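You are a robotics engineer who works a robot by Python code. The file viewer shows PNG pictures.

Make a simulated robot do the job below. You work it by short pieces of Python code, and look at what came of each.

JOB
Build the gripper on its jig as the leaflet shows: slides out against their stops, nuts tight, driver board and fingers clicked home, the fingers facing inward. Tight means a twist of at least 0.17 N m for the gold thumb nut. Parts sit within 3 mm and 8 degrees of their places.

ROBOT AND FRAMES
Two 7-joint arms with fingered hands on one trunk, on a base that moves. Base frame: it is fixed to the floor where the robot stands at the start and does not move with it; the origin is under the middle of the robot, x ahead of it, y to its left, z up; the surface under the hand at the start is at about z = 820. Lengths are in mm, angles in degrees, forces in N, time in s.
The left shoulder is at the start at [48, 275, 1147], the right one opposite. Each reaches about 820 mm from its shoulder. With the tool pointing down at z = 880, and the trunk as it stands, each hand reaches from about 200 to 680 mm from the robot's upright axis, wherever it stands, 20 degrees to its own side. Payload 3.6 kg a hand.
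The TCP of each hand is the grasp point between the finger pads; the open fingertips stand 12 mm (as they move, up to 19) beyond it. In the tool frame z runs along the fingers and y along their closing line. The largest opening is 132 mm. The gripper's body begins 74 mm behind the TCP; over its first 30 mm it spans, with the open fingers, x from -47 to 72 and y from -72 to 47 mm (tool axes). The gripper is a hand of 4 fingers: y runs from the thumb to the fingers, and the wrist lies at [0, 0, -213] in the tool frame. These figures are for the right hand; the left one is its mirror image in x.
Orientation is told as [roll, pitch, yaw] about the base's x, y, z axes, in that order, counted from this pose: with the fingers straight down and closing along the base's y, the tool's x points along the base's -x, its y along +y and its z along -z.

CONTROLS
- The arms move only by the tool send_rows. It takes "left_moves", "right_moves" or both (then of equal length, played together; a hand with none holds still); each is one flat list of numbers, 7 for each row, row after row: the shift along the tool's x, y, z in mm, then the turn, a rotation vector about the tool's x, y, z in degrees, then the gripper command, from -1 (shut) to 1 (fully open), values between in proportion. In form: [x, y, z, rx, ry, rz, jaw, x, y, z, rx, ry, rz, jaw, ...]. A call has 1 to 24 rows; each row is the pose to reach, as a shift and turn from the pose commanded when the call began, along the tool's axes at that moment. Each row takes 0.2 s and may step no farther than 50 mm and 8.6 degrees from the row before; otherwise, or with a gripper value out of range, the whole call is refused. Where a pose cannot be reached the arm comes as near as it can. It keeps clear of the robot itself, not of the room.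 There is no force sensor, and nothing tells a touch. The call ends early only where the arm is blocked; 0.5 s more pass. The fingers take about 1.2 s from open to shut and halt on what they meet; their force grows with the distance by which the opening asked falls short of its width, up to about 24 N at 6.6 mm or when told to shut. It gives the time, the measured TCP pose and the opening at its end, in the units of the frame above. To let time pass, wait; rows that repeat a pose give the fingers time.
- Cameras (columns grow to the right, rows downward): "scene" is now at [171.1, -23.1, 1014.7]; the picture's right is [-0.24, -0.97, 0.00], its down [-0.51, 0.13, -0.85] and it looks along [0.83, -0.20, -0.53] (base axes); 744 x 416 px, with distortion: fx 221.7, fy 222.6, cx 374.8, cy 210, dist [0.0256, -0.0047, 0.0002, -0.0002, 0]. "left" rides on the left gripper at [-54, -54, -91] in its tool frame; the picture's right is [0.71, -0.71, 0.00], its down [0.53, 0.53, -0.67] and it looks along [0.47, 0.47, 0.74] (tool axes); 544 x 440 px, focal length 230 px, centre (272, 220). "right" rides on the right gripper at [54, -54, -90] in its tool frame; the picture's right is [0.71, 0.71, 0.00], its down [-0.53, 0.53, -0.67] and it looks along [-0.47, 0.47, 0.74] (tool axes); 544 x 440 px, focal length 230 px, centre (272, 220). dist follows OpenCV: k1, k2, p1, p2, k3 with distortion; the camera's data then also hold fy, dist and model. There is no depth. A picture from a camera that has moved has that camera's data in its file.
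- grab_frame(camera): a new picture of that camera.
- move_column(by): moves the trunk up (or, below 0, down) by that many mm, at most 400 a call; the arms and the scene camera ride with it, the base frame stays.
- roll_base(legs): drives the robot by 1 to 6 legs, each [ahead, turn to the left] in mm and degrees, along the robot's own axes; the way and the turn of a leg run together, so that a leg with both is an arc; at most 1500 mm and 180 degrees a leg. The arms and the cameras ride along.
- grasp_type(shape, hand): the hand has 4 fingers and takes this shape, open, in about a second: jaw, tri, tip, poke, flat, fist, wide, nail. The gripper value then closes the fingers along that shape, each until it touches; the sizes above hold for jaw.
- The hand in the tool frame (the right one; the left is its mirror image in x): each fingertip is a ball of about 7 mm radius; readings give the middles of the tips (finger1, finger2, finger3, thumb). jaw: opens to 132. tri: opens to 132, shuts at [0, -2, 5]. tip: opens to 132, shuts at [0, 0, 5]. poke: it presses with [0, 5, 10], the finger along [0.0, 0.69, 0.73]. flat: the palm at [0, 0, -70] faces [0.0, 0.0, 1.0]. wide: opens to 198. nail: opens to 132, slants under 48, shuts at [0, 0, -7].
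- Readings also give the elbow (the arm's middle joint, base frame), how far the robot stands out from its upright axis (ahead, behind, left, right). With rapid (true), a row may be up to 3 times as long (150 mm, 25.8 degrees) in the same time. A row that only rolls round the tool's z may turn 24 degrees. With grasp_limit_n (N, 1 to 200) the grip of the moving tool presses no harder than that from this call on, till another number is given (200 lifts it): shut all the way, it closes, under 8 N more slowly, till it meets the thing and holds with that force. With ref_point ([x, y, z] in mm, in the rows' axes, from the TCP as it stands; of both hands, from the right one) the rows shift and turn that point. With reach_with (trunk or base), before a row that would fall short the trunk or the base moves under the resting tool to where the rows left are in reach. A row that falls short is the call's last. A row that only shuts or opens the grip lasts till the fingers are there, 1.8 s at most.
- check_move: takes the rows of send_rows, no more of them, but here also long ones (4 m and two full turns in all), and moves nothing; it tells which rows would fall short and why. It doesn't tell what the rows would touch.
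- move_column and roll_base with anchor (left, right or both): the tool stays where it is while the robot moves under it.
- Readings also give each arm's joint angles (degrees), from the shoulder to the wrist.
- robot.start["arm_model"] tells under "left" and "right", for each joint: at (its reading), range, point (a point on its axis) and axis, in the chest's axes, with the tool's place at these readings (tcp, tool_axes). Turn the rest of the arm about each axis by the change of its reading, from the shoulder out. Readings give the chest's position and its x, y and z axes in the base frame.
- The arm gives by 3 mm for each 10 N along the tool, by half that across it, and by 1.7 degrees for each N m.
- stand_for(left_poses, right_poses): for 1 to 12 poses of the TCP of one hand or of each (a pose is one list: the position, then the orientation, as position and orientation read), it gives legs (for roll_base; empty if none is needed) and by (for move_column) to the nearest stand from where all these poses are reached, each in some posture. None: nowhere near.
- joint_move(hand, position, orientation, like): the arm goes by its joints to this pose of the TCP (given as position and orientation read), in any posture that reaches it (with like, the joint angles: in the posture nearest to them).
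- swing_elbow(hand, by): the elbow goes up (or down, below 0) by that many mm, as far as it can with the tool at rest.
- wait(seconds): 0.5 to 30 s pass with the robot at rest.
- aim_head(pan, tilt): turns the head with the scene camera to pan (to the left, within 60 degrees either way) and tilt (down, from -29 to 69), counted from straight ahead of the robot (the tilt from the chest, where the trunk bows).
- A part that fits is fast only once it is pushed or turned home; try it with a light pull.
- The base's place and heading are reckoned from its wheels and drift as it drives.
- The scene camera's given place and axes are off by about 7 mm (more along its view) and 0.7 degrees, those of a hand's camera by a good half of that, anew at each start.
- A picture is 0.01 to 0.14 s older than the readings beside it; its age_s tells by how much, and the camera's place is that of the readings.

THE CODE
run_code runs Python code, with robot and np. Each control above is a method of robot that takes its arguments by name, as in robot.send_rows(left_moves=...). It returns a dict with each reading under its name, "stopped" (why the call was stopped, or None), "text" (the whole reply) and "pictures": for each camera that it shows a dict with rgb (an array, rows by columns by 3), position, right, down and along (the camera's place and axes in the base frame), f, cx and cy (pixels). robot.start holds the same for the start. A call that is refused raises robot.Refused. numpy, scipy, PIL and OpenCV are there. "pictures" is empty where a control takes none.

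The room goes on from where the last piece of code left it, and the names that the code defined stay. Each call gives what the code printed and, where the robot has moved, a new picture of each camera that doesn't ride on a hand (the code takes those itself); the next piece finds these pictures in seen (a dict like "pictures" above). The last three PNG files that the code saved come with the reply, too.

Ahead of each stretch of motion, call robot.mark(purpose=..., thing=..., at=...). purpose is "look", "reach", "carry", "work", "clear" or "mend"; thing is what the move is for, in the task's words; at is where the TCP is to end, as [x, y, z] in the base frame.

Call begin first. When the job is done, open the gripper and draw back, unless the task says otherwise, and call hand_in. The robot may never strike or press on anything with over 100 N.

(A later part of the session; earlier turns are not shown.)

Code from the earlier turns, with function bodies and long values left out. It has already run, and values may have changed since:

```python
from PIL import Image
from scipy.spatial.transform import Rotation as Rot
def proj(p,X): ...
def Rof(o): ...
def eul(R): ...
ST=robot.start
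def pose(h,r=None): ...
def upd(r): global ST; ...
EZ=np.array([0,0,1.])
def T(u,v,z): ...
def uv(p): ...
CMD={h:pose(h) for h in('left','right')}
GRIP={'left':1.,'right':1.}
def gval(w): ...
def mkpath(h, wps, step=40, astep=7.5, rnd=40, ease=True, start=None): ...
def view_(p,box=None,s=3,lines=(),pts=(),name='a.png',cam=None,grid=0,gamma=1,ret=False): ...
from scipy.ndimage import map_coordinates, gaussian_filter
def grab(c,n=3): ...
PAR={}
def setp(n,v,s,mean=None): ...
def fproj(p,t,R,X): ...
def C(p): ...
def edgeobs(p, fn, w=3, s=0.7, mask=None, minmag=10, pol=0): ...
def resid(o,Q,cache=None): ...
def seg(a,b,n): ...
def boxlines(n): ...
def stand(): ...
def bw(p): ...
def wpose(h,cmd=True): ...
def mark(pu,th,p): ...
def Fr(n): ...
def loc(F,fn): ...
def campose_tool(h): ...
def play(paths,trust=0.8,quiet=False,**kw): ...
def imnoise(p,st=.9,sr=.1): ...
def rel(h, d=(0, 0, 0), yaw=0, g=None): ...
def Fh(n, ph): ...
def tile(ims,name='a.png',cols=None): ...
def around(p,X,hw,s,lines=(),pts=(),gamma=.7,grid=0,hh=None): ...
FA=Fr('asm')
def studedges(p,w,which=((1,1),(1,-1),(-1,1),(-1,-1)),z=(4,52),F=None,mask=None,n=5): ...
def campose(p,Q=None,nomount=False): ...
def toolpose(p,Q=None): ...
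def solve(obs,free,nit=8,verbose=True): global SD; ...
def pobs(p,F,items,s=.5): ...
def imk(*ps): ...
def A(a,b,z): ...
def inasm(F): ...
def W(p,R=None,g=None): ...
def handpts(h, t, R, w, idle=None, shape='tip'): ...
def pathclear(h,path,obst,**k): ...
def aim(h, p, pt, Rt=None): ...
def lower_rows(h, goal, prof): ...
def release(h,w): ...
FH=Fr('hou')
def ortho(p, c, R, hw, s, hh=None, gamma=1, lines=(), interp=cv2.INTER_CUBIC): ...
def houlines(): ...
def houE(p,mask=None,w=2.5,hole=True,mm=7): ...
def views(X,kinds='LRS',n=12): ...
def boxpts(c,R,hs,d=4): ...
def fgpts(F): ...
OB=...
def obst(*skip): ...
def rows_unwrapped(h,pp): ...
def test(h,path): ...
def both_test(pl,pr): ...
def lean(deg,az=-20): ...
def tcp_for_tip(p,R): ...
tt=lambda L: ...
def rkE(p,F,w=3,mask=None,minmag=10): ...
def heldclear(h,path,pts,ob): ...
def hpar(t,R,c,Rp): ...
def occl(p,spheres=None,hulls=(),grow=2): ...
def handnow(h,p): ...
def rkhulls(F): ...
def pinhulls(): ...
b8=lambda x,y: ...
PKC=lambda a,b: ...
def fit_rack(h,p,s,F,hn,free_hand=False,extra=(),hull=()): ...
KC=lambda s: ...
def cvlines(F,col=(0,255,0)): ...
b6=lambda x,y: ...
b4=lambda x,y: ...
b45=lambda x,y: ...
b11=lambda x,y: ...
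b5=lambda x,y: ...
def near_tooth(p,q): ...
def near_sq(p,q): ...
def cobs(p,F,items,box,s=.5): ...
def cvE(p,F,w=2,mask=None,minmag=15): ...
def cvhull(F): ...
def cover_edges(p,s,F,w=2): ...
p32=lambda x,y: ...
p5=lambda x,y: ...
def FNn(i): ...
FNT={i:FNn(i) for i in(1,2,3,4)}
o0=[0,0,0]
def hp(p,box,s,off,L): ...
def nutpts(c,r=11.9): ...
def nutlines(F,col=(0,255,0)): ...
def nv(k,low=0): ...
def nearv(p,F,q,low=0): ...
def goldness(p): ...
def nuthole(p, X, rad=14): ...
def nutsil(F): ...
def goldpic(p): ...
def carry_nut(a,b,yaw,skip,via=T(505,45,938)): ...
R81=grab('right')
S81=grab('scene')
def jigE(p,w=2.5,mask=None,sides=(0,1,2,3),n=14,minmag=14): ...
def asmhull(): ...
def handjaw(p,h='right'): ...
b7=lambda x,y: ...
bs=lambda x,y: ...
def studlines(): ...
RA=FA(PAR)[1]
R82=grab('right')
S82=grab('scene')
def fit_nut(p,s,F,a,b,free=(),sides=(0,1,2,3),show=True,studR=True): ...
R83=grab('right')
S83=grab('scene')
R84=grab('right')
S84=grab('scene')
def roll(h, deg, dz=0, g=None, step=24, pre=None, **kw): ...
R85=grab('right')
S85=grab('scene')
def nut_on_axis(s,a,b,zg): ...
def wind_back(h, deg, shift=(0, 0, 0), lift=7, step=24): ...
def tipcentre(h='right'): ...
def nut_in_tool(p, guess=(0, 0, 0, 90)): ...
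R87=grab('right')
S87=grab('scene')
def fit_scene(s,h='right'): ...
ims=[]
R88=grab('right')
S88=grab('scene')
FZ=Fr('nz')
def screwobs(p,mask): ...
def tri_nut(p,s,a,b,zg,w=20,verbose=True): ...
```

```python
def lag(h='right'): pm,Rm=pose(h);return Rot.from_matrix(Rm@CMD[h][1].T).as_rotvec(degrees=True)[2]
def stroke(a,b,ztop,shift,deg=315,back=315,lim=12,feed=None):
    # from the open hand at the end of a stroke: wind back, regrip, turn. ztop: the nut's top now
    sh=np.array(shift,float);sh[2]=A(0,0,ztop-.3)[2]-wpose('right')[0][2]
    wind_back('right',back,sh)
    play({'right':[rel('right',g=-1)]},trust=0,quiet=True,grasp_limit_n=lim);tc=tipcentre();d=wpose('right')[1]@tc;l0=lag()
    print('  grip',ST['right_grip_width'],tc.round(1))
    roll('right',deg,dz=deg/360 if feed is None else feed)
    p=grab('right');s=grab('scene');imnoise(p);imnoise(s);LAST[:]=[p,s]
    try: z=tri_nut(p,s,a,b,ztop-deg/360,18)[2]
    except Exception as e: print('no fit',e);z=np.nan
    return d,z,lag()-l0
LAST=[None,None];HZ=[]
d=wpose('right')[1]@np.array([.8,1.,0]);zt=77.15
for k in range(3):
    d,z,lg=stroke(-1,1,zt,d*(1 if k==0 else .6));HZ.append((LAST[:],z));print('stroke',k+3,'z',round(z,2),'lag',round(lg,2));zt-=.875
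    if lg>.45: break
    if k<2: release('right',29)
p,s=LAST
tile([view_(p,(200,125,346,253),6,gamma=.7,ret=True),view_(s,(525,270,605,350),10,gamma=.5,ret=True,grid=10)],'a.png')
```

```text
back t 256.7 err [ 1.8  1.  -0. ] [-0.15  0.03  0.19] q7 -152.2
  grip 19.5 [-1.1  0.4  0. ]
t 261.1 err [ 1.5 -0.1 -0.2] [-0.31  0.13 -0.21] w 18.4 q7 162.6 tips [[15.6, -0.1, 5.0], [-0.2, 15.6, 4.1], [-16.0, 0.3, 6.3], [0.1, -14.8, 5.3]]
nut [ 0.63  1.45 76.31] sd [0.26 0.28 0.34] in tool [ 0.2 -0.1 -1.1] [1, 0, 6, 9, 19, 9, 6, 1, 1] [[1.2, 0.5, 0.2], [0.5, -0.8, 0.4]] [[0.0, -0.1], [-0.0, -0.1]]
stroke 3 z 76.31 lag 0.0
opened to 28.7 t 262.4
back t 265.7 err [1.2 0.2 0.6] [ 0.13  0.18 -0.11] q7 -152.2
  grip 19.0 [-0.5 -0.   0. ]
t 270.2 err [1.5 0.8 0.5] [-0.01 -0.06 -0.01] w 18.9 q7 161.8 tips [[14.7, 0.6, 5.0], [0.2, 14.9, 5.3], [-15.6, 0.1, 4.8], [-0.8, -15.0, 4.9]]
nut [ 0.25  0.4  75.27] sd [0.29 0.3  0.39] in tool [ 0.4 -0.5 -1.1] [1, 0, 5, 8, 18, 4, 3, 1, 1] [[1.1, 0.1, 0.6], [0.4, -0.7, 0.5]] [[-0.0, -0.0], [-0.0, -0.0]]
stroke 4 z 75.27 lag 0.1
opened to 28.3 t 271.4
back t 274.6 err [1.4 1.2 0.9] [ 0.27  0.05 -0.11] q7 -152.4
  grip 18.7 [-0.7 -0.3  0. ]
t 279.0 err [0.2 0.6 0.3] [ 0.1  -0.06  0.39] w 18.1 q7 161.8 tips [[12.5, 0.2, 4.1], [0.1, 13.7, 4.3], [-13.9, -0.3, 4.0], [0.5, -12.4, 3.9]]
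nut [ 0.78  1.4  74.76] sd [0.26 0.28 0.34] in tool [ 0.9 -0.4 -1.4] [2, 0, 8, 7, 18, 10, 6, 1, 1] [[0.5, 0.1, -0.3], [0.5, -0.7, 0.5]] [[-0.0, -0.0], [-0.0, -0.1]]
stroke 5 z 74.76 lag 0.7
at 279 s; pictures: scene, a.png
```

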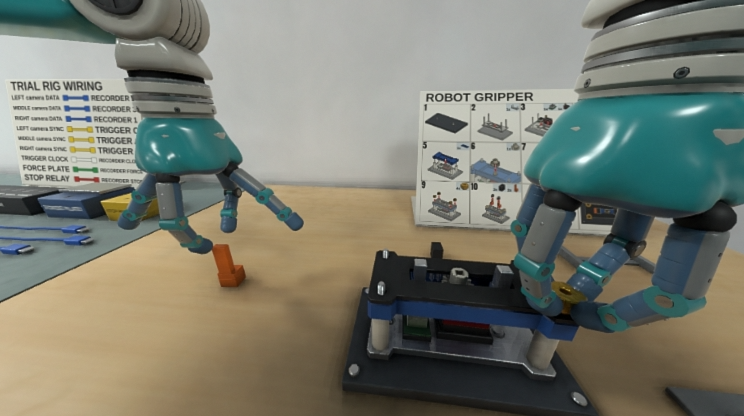

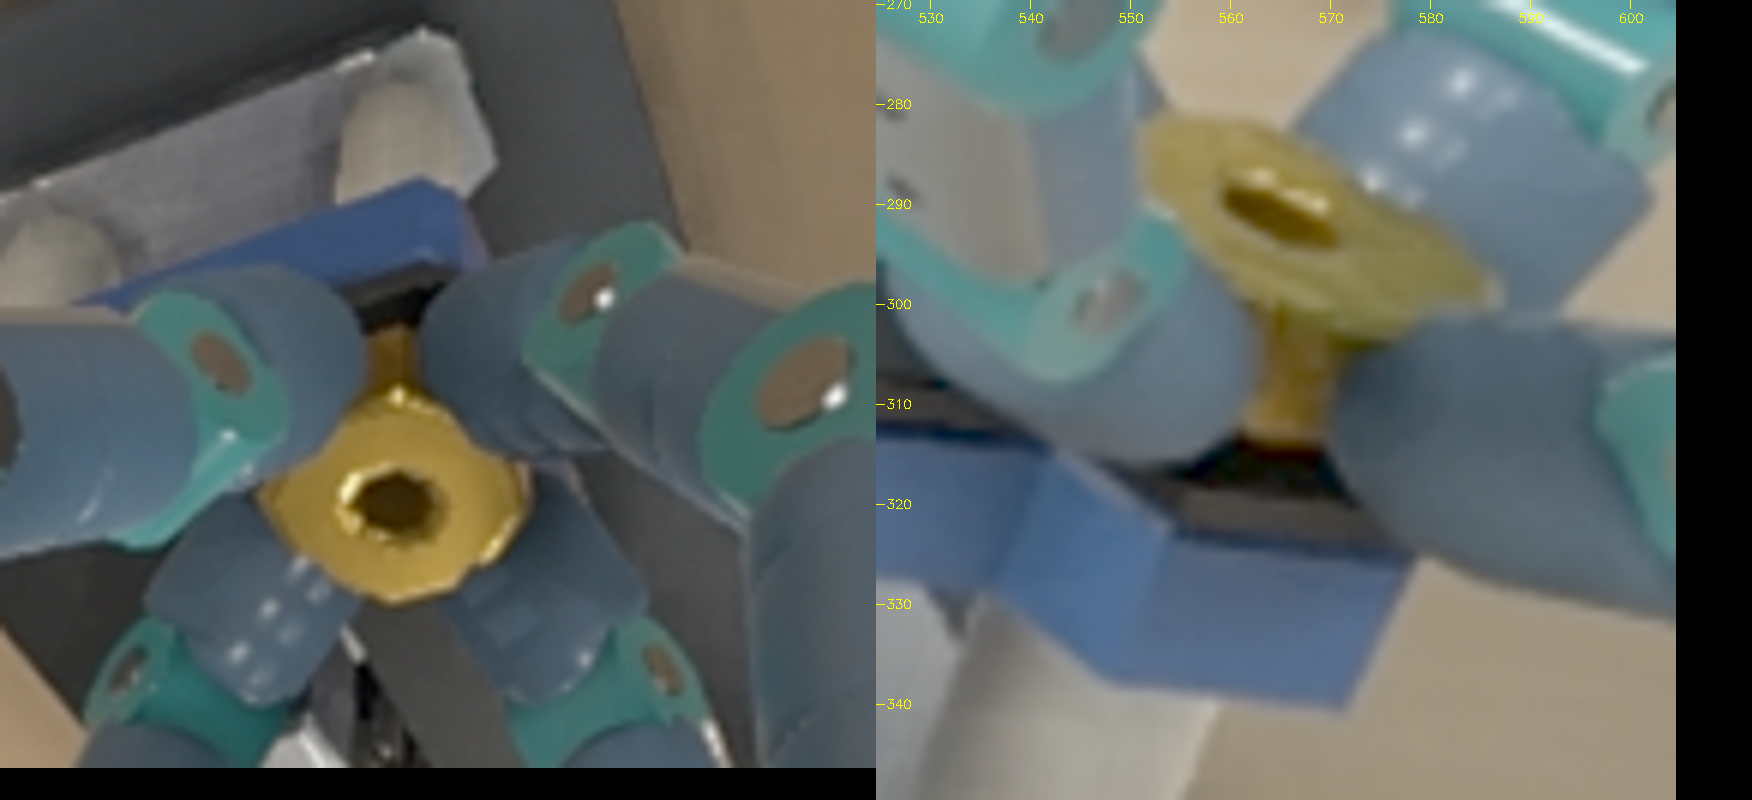

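```python
def nut_yaw(p,F):
    # heading of the nut's flats (mod 45) from the far rim of its top face
    c=F(PAR)[0];t,Rc=campose(p);g=gaussian_filter(goldness(p),.6);az=np.degrees(np.arctan2(*(c-t)[1::-1]));an=az+np.arange(-100,101,2.);rr=np.arange(8.5,14.5,.1);rad=[]
    for a in an:
        X=c-.4*EZ+rr[:,None]*np.array([np.cos(np.radians(a)),np.sin(np.radians(a)),0]);q=fproj(p,t,Rc,X);v=map_coordinates(g,[q[:,1],q[:,0]],order=1);th=(v[:8].mean()+v[-6:].min())/2;rad.append(rr[0]+.1*(v>th).sum())
    rad=np.array(rad);a=np.radians(an);M=np.c_[np.ones(len(a)),np.cos(a),np.sin(a),np.cos(2*a),np.sin(2*a),np.cos(8*a),np.sin(8*a)];k=np.linalg.lstsq(M,rad,rcond=None)[0]
    return (np.degrees(np.arctan2(k[6],k[5]))/8+22.5)%45,np.hypot(k[5],k[6])
release('right',29)
Ra=grab('right');Sa=grab('scene');imnoise(Ra);imnoise(Sa);tri_nut(Ra,Sa,-1,1,74.7,28);ya,amp=nut_yaw(Ra,FZ);yh=eul(wpose('right')[1])[2];print('nut flats',ya,amp,'hand',yh)
tri_nut(R88,S88,-1,1,77,28,False);print(nut_yaw(R88,FZ),eul(toolpose(R88)[1])[2])
view_(Ra,(200,125,346,253),6,gamma=.7,name='a.png')
```

```text
opened to 28.7 t 280.3
nut [ 0.65  1.39 74.87] sd [0.26 0.29 0.34] in tool [ 1.6  0.2 -0.9] [1, 1, 5, 5, 17, 10, 7, 1, 1] [[0.5, -0.6, 0.2], [0.5, -0.7, 0.5]] [[0.0, -0.1], [-0.0, -0.1]]
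nut flats 22.831321739631868 0.23314878071345238 hand 1.9815481990680093
(np.float64(2.151305668884927), np.float64(0.1128068938489354)) 2.0761354109252697
at 280 s; pictures: scene, a.png
```

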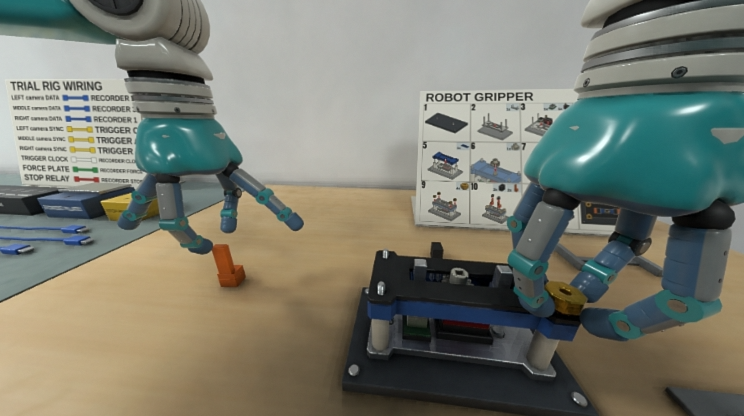

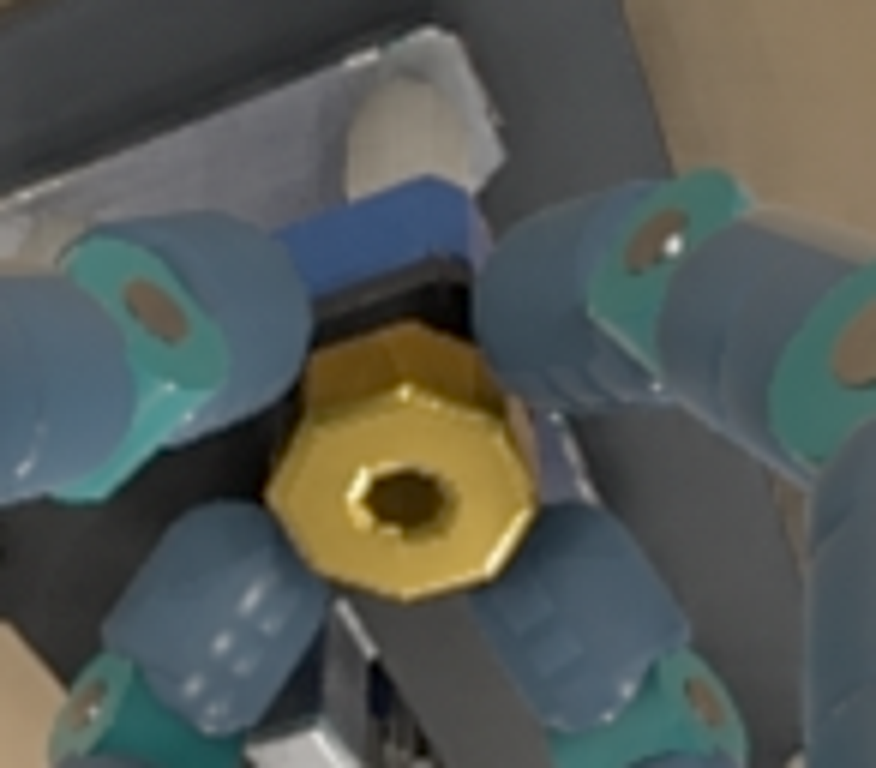

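```python
sh=wpose('right')[1]@np.array([1.1,.2,0]);sh[2]=A(0,0,74.8-1.3)[2]-wpose('right')[0][2]
wind_back('right',66,sh,lift=3)
play({'right':[rel('right',g=-1)]},trust=0,grasp_limit_n=200);print(ST['right_fingertips']);l0=lag();q0=ST['right_joint angles'][6]
def camlag(p,h='right'): return Rot.from_matrix(stand()[0].T@toolpose(p,{k:v for k,v in PAR.items() if k!='im%d'%p['id']})[1]@CMD[h][1].T).as_rotvec(degrees=True)[2]
Rb=grab('right');imnoise(Rb);c0=camlag(Rb)
roll('right',36,step=14)
Rc2=grab('right');Sc2=grab('scene');imnoise(Rc2);imnoise(Sc2);print('lag',lag()-l0,camlag(Rc2)-c0,'q7 moved',ST['right_joint angles'][6]-q0)
tri_nut(Rc2,Sc2,-1,1,74.7,18);print(nut_yaw(Rc2,FZ))
tile([view_(Rb,(200,125,346,253),6,gamma=.7,ret=True),view_(Rc2,(200,125,346,253),6,gamma=.7,ret=True)],'a.png')
```

```text
back t 281.6 err [0.6 0.3 0.4] [-0.05 -0.06 -0.01] q7 96.6
right t 282.5 uvz [524.1 117.4 912.3] eul [-0.2  0.  67.9] err(uvz) cam [-0.  -0.4 -0.3] read [0.6 0.1 0.5] [-0.1 -0.1 -0.1] w 18.3 q [ 77  38 -66 124 -96  96  97]
[[15.2, -0.3, 6.3], [0.1, 17.1, 6.2], [-18.1, 0.1, 5.4], [0.0, -18.8, 6.5]]
t 283.9 err [ 0.5  2.2 -0.1] [0.16 0.14 0.59] w 18.3 q7 131.7 tips [[12.0, -0.8, 3.4], [0.6, 13.4, 4.0], [-14.1, 0.2, 4.4], [0.8, -13.0, 3.7]]
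lag 0.6000628890606241 0.7200576125994167 q7 moved 34.999999999999986
Traceback (most recent call last):
  File "code190", line 9, in <module>
    tri_nut(Rc2,Sc2,-1,1,74.7,18);print(nut_yaw(Rc2,FZ))
    ~~~~~~~^^^^^^^^^^^^^^^^^^^^^^
  File "code187", line 17, in tri_nut
    for im in(p,s): E+=pobs(im,FZ,[(o0,nuthole(im,FZ(PAR)[0],9 if im is s else 14)[0])],.3)
                                       ~~~~~~~^^^^^^^^^^^^^^^^^^^^^^^^^^^^^^^^^^^^
  File "code174", line 7, in nuthole
    g=ndi.binary_fill_holes(ndi.binary_closing(goldness(p)>.33,iterations=1));hi=np.percentile(x[near&g],75);lo=np.percentile(x[near&g],4)
                                                                                 ~~~~~~~~~~~~~^^^^^^^^^^^^^^
IndexError: index -1 is out of bounds for axis 0 with size 0
at 284 s; pictures: scene
```

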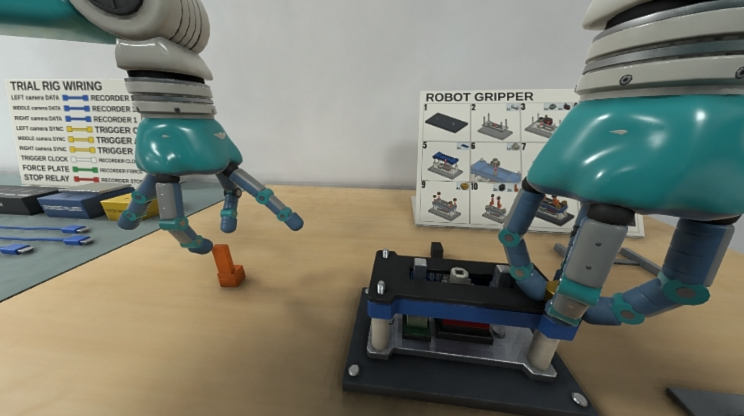

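```python
mark('clear','gold thumb nut',A(-66.05,25,110))
release('right',30)
Rd=grab('right');Sd=grab('scene');imnoise(Rd);imnoise(Sd);print('lag now',lag(),ST['right_joint angles'][6],ST['right_fingertips'])
def nut_from_hand(p,a,b,z):
    setp('nz',np.r_[A(66.05*a,25*b,z),0],[3,3,.3,30]);solve(pobs(p,FZ,[(o0,nuthole(p,FZ(PAR)[0])[0])],.3),['nz'],verbose=False);return nut_yaw(p,FZ)
print([nut_from_hand(p,-1,1,74.7) for p in(Ra,Rb,Rc2,Rd)])
tile([view_(p,(210,135,336,253),4.5,gamma=.7,ret=True) for p in(Rb,Rc2,Rd)],'a.png')
```

```text
opened to 29.2 t 286.0
lag now -0.011706043990187036 132.4 [[20.8, 0.0, 5.0], [0.2, 21.1, 4.9], [-19.9, 0.0, 5.3], [-0.4, -20.7, 5.0]]
[(np.float64(22.80843010391973), np.float64(0.22866620067425997)), (np.float64(21.982662204637187), np.float64(0.3231398866367211)), (np.float64(39.395958782641245), np.float64(0.27957053367561296)), (np.float64(42.47496425744808), np.float64(0.18052740305629938))]
at 286 s; pictures: scene, a.png
```

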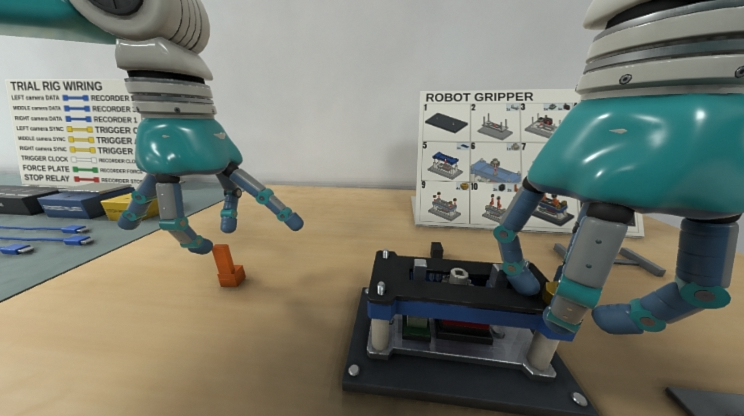

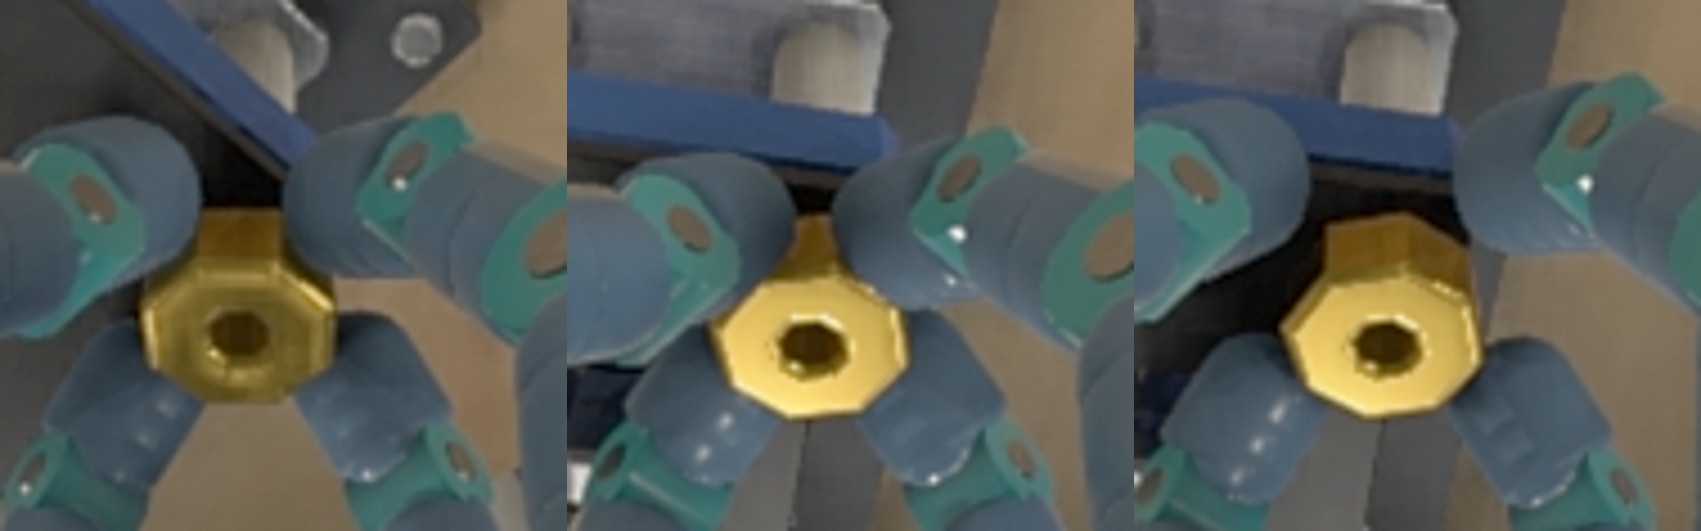

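```python
def playr(paths,trust=.6,**kw):
    n=max(len(v) for v in paths.values());paths={h:list(v)+[v[-1]]*(n-len(v)) for h,v in paths.items()};assert n<=24
    r=upd(robot.send_rows(**{h+'_moves':rows_unwrapped(h,v) for h,v in paths.items()},**kw))
    bad=r.get('stopped') or 'short' in r['text'] or 'blocked' in r['text']
    for h,v in paths.items():
        p,R,g=v[-1];CMD[h]=(p,R);GRIP[h]=g;pm,Rm=pose(h);pc,Rc=campose_tool(h)
        print(h,'t',ST['t'],'uvz',uv(bw(pc)).round(1),'eul',eul(stand()[0]@Rc).round(1),'err cam',uv(pc-p).round(1),'read',uv(pm-p).round(1),'w',ST[h+'_grip_width'],'q',np.round(ST[h+'_joint angles']).astype(int))
        if bad: CMD[h]=pose(h)
    if bad: print(r['text'][:500]);raise RuntimeError('short')
def to_nut(i,yaw,via=T(515,30,932),g=30):
    t0,R0w=wpose('right');y0=eul(R0w)[2];y0+=360*np.floor((yaw-y0)/360);c=FNT[i](PAR)[0];f=lambda x:Rof([0,0,y0+(yaw-y0)*x])
    pr=mkpath('right',[W(t0+22*EZ,f(.03)),W((t0+via)/2+T(0,0,14),f(.33)),W(via,f(.6)),W(c+T(14,10,46),f(.95)),W(c+22*EZ,f(1),gval(g))],step=30,astep=22,rnd=20)
    ok=test('right',pr);pc=pathclear('right',pr,obst(),shape='jaw');print(len(pr),round(yaw-y0),ok,pc)
    assert ok.startswith('every') and pc[1:].min()>4
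    mark('reach','gold thumb nut',c);playr({'right':pr},rapid=True)
def see_nut(i,p):
    imnoise(p,1.2);F=FNT[i];O=pobs(p,F,[(o0,nuthole(p,F(PAR)[0],16)[0])],.3)
    for j in FNT:
        if j>i:
            q=proj(C(p),FNT[j](PAR)[0])[0];m=occl(p,handjaw(p)[:-5],(),1)
            if 12<q[0]<532 and 12<q[1]<428 and not m[int(q[1])-6:int(q[1])+7,int(q[0])-6:int(q[0])+7].any():
                try: O+=pobs(p,FNT[j],[(o0,nuthole(p,FNT[j](PAR)[0],14)[0])],.5)
                except Exception: pass
    solve(O,imk(p),verbose=False);t,R=toolpose(p);print('nut in tool',(R.T@(F(PAR)[0]-t)).round(1),len(O),PAR[imk(p)[0]][:3].round(1),'flats',np.round(nut_yaw(p,F),1))
OB['nA']=nutpts(A(-66.05,25,74.5))
to_nut(2,290)
R90=grab('right');S90=grab('scene');imnoise(S90);see_nut(2,R90)
tile([around(R90,FNT[2](PAR)[0],60,6,gamma=.8,lines=nutlines(FNT[2])),view_(S90,(520,265,610,350),8,gamma=.5,ret=True)],'a.png')
```

```text
14 258 every row is in reach [ 5.2  8.4  9.2 12.1 16.3 22.2 33.7 48.7 65.2 63.9 48.9 36.4 18.8 10.6]
right t 289.5 uvz [471.7 -63.5 859.8] eul [ -0.    0.3 -69.8] err cam [-1.7  1.5 -2.5] read [-0.3  0.1 -1.8] w 29.2 q [  56   76  -67  142 -104   82 -146]
nut in tool [ 0.5 -0.5 21.3] 1 [ 1.7 -2.3  1.7] flats [31.6  0.3]
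at 290 s; pictures: scene, a.png
```

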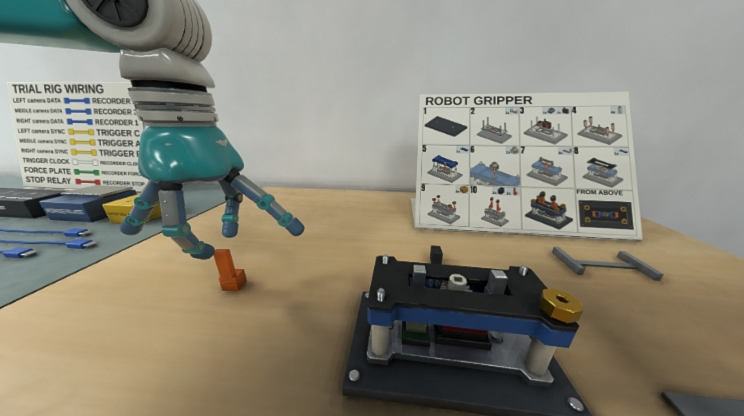

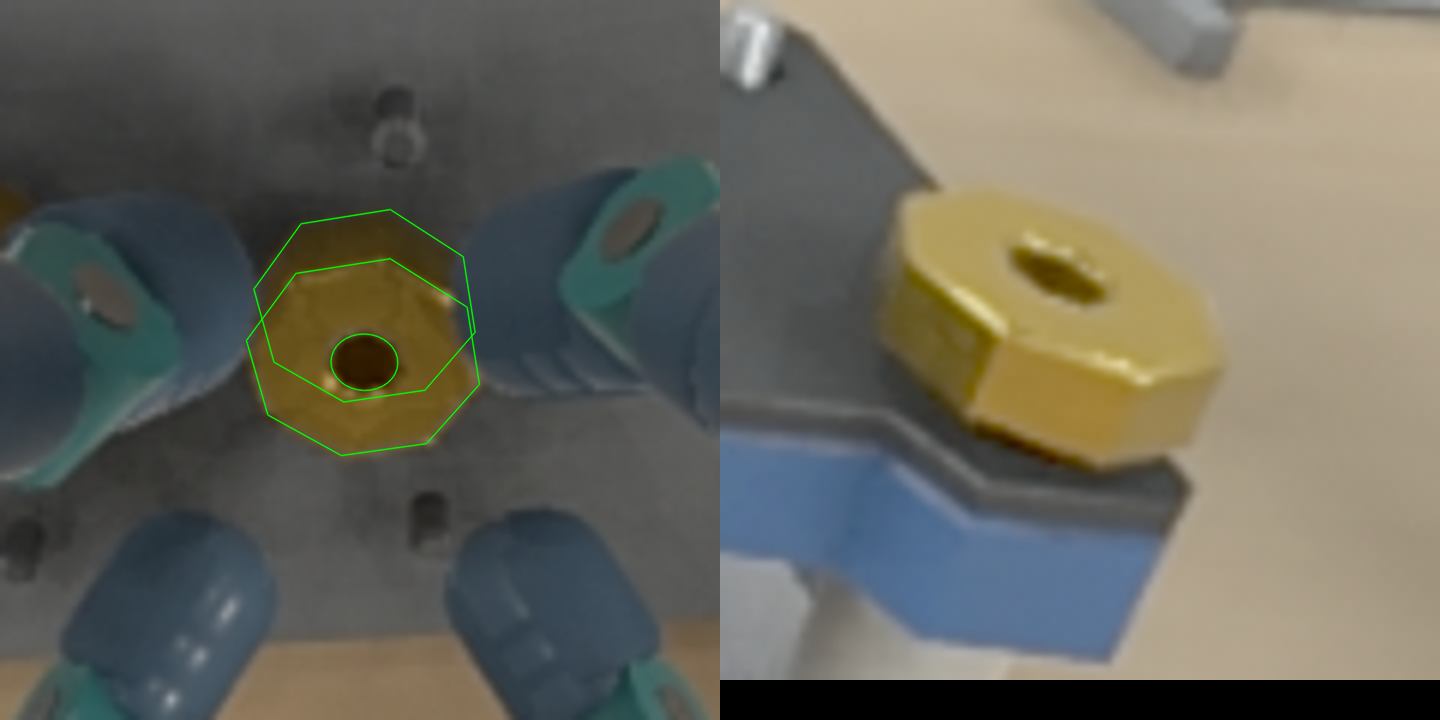

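```python
import inspect
print('nh',PAR['nh'],'nut2',uv(FNT[2](PAR)[0]))
goal=aim('right',R90,FNT[2](PAR)[0]+.3*EZ,Rof([0,0,290]))
pr=lower_rows('right',goal,[(.9,12),(1,4),(1,0)])
print(test('right',pr),pathclear('right',pr,obst('n2'),shape='jaw'))
mark('reach','gold thumb nut',FNT[2](PAR)[0])
play({'right':pr},trust=0)
R91=grab('right');see_nut(2,R91)
around(R91,FNT[2](PAR)[0],110,4,lines=nutlines(FNT[2],(255,255,0))).save('a.png') if hasattr(around(R91,FNT[2](PAR)[0],110,4),'save') else None
print(ST['right_fingertips'])
```

```text
nh [-0.22  0.61 -0.96 81.04  0.99 -1.12] nut2 [473.37 -64.98 840.31]
every row is in reach [6.7 2.9 0.5]
right t 290.5 uvz [471.6 -64.6 841.2] eul [  0.1  -0.2 -70.1] err(uvz) cam [-1.   0.3 -0.1] read [0.2 1.7 0. ] [ 0.  -0.   0.1] w 29.2 q [  54   74  -69  140 -108   81 -146]
nut in tool [-0.3 -0.1  2.2] 1 [ 1.4 -0.7  1.3] flats [28.6  0.3]
[[20.8, 0.0, 5.0], [0.2, 21.1, 4.9], [-22.3, -0.1, 4.5], [-0.4, -20.7, 5.0]]
at 291 s; pictures: scene
```

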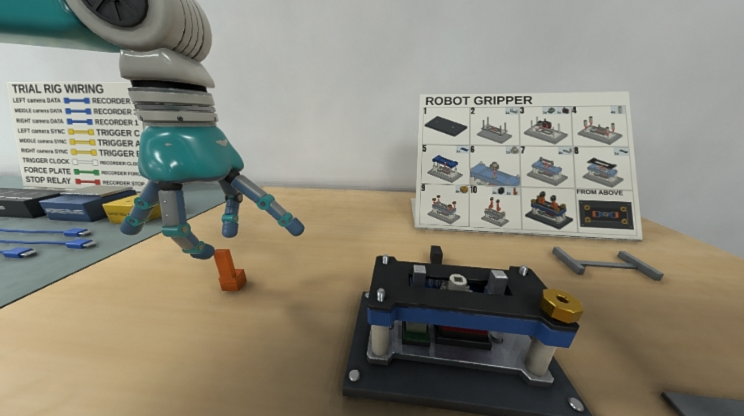

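```python
play({'right':[rel('right',(0,0,-1.2)),rel('right',(0,0,-1.2),g=-1)]},trust=0,grasp_limit_n=12)
print(ST['right_fingertips'],tipcentre())
R92=grab('right');imnoise(R92)
tile([around(R91,FNT[2](PAR)[0],90,4,lines=nutlines(FNT[2],(255,255,0))),around(R92,FNT[2](PAR)[0],90,4,lines=nutlines(FNT[2],(255,255,0)))],'a.png')
```

```text
right t 292.0 uvz [471.4 -64.  839.9] eul [ -0.   -0.2 -70.2] err(uvz) cam [-1.3  0.9 -0.2] read [-0.3  0.5 -0.4] [0.  0.1 0. ] w 19.7 q [  54   74  -69  140 -108   81 -146]
[[15.3, -0.2, 5.3], [0.1, 13.7, 4.1], [-14.9, -0.6, 5.1], [0.2, -15.4, 5.0]] [ 0.2  -0.85  0.  ]
at 292 s; pictures: scene, a.png
```

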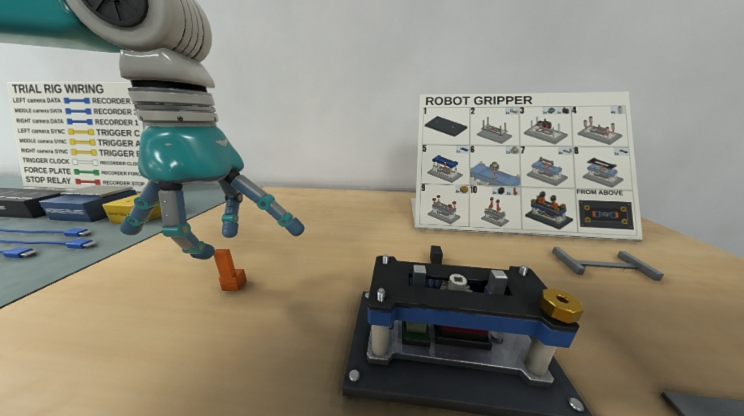

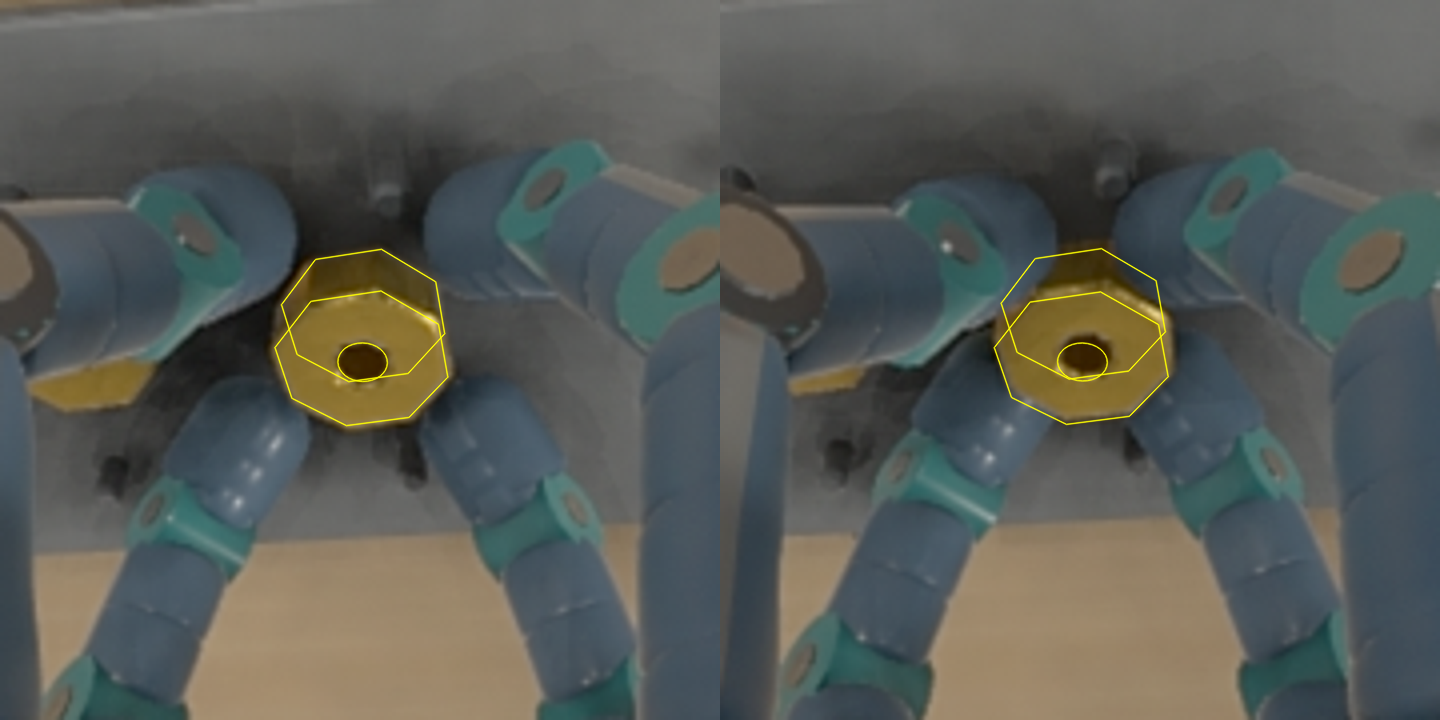

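```python
tc=tipcentre();setp('nh',[tc[0],tc[1],.3,0,0,0],[.5,.5,1.2,30,1,1])
F=Fh('nh',R92);solve(pobs(R92,F,[(o0,nuthole(R92,F(PAR)[0],14)[0])],.3),['nh'])
print(robot.start['arm_model']['right'].keys() if isinstance(robot.start['arm_model']['right'],dict) else '', [j['range'] for j in robot.start['arm_model']['right']['joints']][-1] if 'joints' in robot.start['arm_model']['right'] else '')
del OB['n2']
carry_nut(1,-1,319,())
R93=grab('right');S93=grab('scene');imnoise(R93);imnoise(S93)
E=fit_nut(R93,S93,Fh('nh',R93),1,-1,free=['nh'])
print(PAR['nh'])
```

```text
nh [ 0.14 -0.36 -1.49  0.    0.    0.  ] +- [ 0.35  0.32  0.57 30.    1.    1.  ]
dict_keys(['at', 'range', 'point', 'axis', 'slides', 'tcp', 'tool_axes']) 
14 every row is in reach [13.7 38.4 59.6 70.1 65.5 49.2 25.9 12.  12.2 14.9 22.6 15.4 15.6 10.8] [16.2 37.5 57.1 67.1 80.9 58.7 30.1  9.   9.3 11.9 19.2 12.5 14.   6.5]
right t 295.7 uvz [577.6 250.4 926.5] eul [ -0.   -0.2 -41. ] err(uvz) cam [ 0.   0.4 -1.2] read [-0.1  0.2 -0.8] [-0.1 -0.1 -0. ] w 19.7 q [  88   15  -70   93  -95   93 -160]
nut-stud [ 0.83  0.18 89.71] [0, 0, 0, 0, 9, 0, 4, 7, 4, 8, 8, 6, 0, 0, 1, 1] [[0.0, 0.6, 0.6, 0.0, -0.0, 0.0], [1.7, -1.1, -0.5, -0.0, -0.0, 0.0]] [[-0.1, -0.1], [-0.0, 0.1]]
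[ 0.1  -0.51 -1.84  0.    0.    0.  ]
at 296 s; pictures: scene, a.png
```

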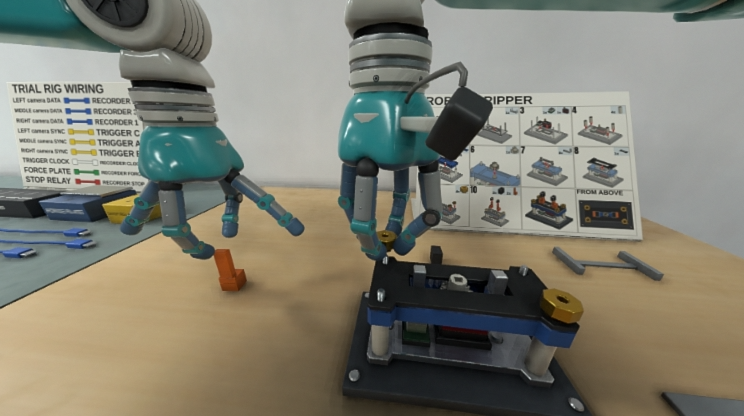

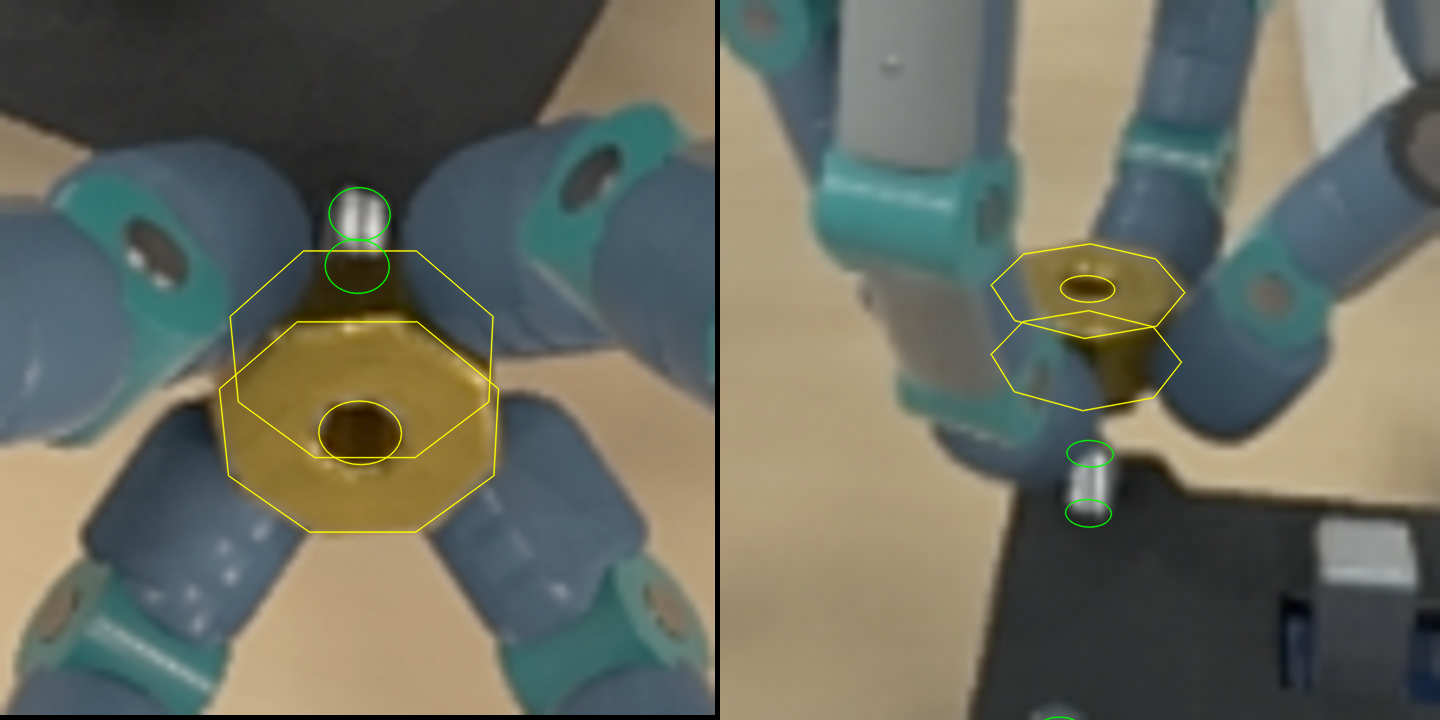

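```python
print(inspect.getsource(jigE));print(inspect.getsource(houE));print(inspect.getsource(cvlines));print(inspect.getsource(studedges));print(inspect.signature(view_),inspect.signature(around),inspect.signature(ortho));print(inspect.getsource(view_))
print([k for k in PAR if not k.startswith(('im','p_','tp'))])
print(PAR['hou'] if 'hou' in PAR else None)
around(R93,Fh('nh',R93)(PAR)[0]-30*EZ,270,2.2,lines=studlines()).save('a.png')
```

```text
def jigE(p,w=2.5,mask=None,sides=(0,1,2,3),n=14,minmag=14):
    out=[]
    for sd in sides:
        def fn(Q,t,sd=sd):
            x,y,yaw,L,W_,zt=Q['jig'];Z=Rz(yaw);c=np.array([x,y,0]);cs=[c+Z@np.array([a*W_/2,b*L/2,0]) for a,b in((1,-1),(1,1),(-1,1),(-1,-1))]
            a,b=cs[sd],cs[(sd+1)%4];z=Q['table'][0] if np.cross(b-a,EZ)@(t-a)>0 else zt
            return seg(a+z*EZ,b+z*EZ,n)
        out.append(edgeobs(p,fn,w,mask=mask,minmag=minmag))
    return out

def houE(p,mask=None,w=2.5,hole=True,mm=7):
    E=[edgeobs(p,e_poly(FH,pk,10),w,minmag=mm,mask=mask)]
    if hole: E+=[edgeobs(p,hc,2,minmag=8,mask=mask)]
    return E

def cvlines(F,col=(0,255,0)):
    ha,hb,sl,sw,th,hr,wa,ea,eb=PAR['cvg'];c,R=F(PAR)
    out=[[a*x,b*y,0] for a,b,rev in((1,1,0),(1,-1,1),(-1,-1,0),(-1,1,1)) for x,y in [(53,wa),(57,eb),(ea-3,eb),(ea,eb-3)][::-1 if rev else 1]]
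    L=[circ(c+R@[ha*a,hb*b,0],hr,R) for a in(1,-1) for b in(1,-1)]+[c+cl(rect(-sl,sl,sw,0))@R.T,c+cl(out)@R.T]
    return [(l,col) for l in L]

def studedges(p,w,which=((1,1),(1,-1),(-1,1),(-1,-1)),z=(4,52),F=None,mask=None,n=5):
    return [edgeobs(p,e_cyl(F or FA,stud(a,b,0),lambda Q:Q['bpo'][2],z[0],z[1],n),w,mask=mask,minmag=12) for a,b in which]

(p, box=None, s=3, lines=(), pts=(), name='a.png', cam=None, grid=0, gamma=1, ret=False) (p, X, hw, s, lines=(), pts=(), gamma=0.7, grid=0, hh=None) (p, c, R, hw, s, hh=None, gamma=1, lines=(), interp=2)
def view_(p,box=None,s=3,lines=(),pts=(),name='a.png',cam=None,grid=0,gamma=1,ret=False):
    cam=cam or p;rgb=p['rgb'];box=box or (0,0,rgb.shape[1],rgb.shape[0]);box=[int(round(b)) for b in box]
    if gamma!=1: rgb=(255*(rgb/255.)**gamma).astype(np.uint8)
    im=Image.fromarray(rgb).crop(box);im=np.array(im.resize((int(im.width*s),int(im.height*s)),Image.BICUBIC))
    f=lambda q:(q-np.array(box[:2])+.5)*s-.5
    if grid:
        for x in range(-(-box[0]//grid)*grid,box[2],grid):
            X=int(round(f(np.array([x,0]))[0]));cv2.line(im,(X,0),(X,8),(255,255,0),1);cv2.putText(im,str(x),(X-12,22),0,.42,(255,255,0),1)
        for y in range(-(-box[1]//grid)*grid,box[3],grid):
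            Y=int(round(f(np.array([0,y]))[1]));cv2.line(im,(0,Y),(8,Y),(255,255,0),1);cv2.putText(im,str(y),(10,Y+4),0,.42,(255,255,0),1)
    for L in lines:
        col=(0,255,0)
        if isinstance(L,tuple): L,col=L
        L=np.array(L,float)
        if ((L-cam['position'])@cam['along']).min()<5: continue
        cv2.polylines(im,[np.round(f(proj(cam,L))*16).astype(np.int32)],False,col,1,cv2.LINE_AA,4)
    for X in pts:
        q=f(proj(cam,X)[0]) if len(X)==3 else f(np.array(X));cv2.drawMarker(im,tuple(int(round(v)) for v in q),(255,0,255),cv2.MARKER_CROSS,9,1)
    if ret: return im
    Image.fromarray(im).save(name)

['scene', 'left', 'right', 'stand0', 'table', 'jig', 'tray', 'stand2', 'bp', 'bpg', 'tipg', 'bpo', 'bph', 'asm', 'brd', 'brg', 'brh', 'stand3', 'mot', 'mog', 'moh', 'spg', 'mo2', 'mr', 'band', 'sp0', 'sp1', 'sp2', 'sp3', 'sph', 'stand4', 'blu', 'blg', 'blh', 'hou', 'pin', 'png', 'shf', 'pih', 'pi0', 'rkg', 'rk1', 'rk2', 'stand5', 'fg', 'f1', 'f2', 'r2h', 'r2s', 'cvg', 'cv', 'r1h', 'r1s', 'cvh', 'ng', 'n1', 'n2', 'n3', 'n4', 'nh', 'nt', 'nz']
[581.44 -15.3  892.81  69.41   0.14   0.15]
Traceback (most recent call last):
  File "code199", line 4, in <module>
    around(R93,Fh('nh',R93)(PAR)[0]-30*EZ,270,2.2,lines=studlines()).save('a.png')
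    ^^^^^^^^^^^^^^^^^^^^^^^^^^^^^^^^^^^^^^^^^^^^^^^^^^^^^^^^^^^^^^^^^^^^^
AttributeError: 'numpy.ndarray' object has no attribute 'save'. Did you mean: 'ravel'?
at 296 s; pictures: none, as the robot has not moved
```

```python
print(PAR['cv'],PAR['cvg'],PAR['asm'])
FCV=lambda Q:(A(0,0,57),RA)
view_(R93,None,2.2,lines=studlines()+cvlines(FCV,(255,0,0))+houlines(FH) if False else studlines()+cvlines(FCV,(255,0,0)),cam=C(R93),gamma=.6)
```

```text
[ 644.31 -326.75  836.13   69.33   -0.08    0.06] [66.06 24.99 43.16  7.71  3.26  3.7  27.8  76.74 34.5 ] [581.62 -16.03 839.17  69.7 ]
at 296 s; pictures: a.png
```

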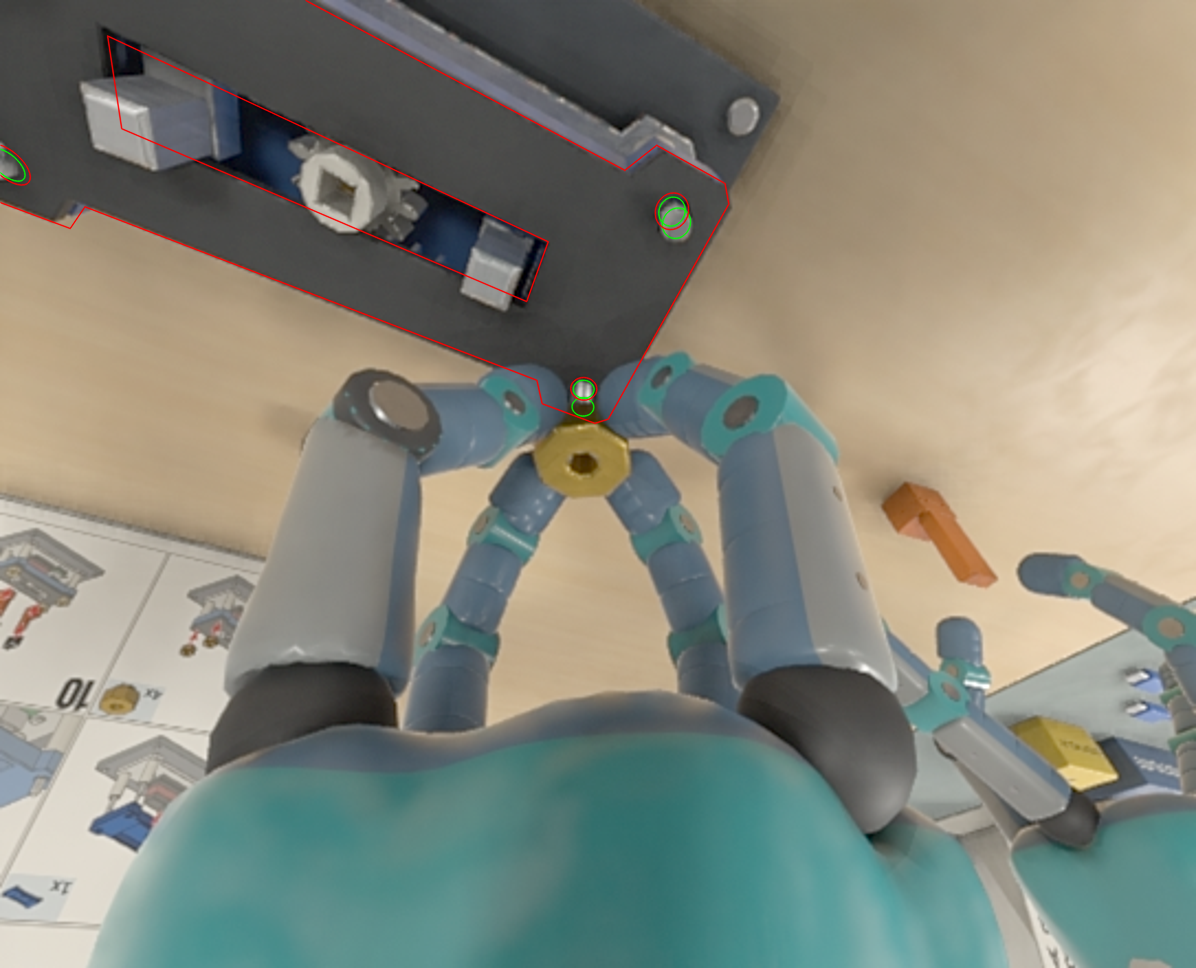

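```python
setp('cvp',np.r_[A(0,0,57),69.7],[1,1,.5,.6]);FCP=Fr('cvp')
def covE(p,w=2.5,mask=None,mm=14):
    ha,hb,sl,sw,th,hr,wa,ea,eb=PAR['cvg'];out=[]
    segs=[((-50,wa),(50,wa),(0,1),14),((-50,-wa),(50,-wa),(0,-1),14),((ea,-29),(ea,29),(1,0),10),((-ea,-29),(-ea,29),(-1,0),10)]+[((sa*59,sb*eb),(sa*72,sb*eb),(0,sb),3) for sa in(1,-1) for sb in(1,-1)]
    for a,b,nn,n in segs:
        c,R=FCP(PAR);t,_=campose(p);outside=(R.T@(t-c)-[*a,0])[:2]@np.array(nn)>0
        if outside: continue
        def fn(Q,t,a=a,b=b,n=n):
            c,R=FCP(Q);return seg(c+R@[*a,0],c+R@[*b,0],n)
        out.append(edgeobs(p,fn,w,mask=mask,minmag=mm))
    return out
print(views(A(0,0,57),'R',30))
print([ (k,uv(toolpose(globals()[k])[0]).round(0).tolist(),round(eul(toolpose(globals()[k])[1])[2])) for k in ['R%d'%i for i in range(78,94)] if k in globals()])
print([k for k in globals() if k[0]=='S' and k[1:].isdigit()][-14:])
```

```text
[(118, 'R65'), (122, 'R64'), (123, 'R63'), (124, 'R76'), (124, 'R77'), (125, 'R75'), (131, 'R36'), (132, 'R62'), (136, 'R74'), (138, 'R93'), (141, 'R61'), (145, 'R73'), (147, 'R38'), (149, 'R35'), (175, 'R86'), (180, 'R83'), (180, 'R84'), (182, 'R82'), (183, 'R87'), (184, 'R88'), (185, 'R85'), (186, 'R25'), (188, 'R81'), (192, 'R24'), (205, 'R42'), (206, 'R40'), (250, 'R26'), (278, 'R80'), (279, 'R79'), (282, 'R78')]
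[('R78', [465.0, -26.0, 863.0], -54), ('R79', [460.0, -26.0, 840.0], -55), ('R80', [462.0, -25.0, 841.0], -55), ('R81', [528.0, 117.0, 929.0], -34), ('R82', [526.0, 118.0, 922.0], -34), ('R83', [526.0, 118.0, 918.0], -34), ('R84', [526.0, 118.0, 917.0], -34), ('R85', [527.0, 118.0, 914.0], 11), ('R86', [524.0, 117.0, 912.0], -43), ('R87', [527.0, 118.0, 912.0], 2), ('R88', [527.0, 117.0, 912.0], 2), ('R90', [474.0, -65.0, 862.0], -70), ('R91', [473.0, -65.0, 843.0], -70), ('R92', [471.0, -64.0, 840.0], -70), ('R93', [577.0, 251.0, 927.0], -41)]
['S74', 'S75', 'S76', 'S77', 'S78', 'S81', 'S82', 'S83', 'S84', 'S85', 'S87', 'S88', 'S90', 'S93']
at 296 s; pictures: none, as the robot has not moved
```

```python
ims=[R81,R82,R83,R84,R85,R87,R88,R93];ss=[S81,S83,S87,S88,S90,S93]
nA=[np.array([A(-66.05+12.5*np.cos(t),25+12.5*np.sin(t),z) for t in np.arange(0,6.28,.5) for z in(57,92)])]
for p in ims+ss: imnoise(p)
for it,w in enumerate((3,2)):
    E=[]
    for p in ims:
        HS=handpts('right',*toolpose(p),24,shape='jaw');m=occl(p,HS[:-5],nA,3);E+=covE(p,w,m)+jigE(p,w,occl(p,HS[:-5],asmhull(),3),n=24)
        if p is R93: E+=studedges(p,2,which=((1,1),(1,-1)),z=(58,63),n=4,mask=occl(p,HS[:-5],[np.vstack([l for l,_ in nutlines(Fh('nh',R93))])],0))
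    for s in ss:
        k=[k for k in globals() if k[0]=='S' and globals()[k] is s and k[1:].isdigit()][0];p=globals()['R'+k[1:]];HS=handpts('right',*toolpose(p),24,shape='jaw')
        E+=covE(s,2,occl(s,HS,nA,2))+jigE(s,2.5,occl(s,HS,asmhull(),2),(1,2,3),n=24)+studedges(s,2,which=((1,1),(1,-1),(-1,-1)),z=(59,63.5),n=4,mask=occl(s,HS,[],1))
    F=Fh('nh',R93)
    for im in(R93,S93): E+=pobs(im,F,[(o0,nuthole(im,F(PAR)[0],9 if im is S93 else 14)[0])],.3)
    solve(E,['cvp','nh']+imk(*ims,*ss))
print(inasm(FCP),'nut',inasm(F)[0]-[66.05,-25,0],PAR[imk(R93)[0]],PAR[imk(S93)[0]])
print([(len(e.U),round(float(np.mean(resid(e,PAR))),1)) for e in E if e.p is R93 and len(e.U)])
tile([around(R93,A(50,0,57),130,3.2,lines=studlines()+cvlines(FCP,(255,0,0))+nutlines(F,(255,255,0))),around(S93,A(50,0,57),60,6.9,lines=studlines()+cvlines(FCP,(255,0,0))+nutlines(F,(255,255,0)))],'a.png')
```

```text
cvp [581.25 -16.16 898.09  69.08] +- [0.21 0.1  0.19 0.12]
nh [ 0.06 -0.45 -1.77  0.    0.    0.  ] +- [ 0.32  0.28  0.49 30.    1.    1.  ]
cvp [581.35 -16.19 898.11  69.02] +- [0.21 0.1  0.19 0.11]
nh [ 0.01 -0.41 -1.65  0.    0.    0.  ] +- [ 0.32  0.28  0.49 30.    1.    1.  ]
(array([-0.25,  0.19, 58.95]), array([ 0.  ,  0.  , -0.69])) nut [ 0.93  0.04 89.56] [ 0.08  0.55  0.61 -0.04 -0.01  0.12] [ 0.72 -0.75  0.01 -0.09  0.04  0.08]
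[(13, 0.2), (6, -0.4), (1, -0.2), (2, 0.1), (8, -0.1), (4, -1.2), (1, -0.1)]
at 296 s; pictures: a.png
```

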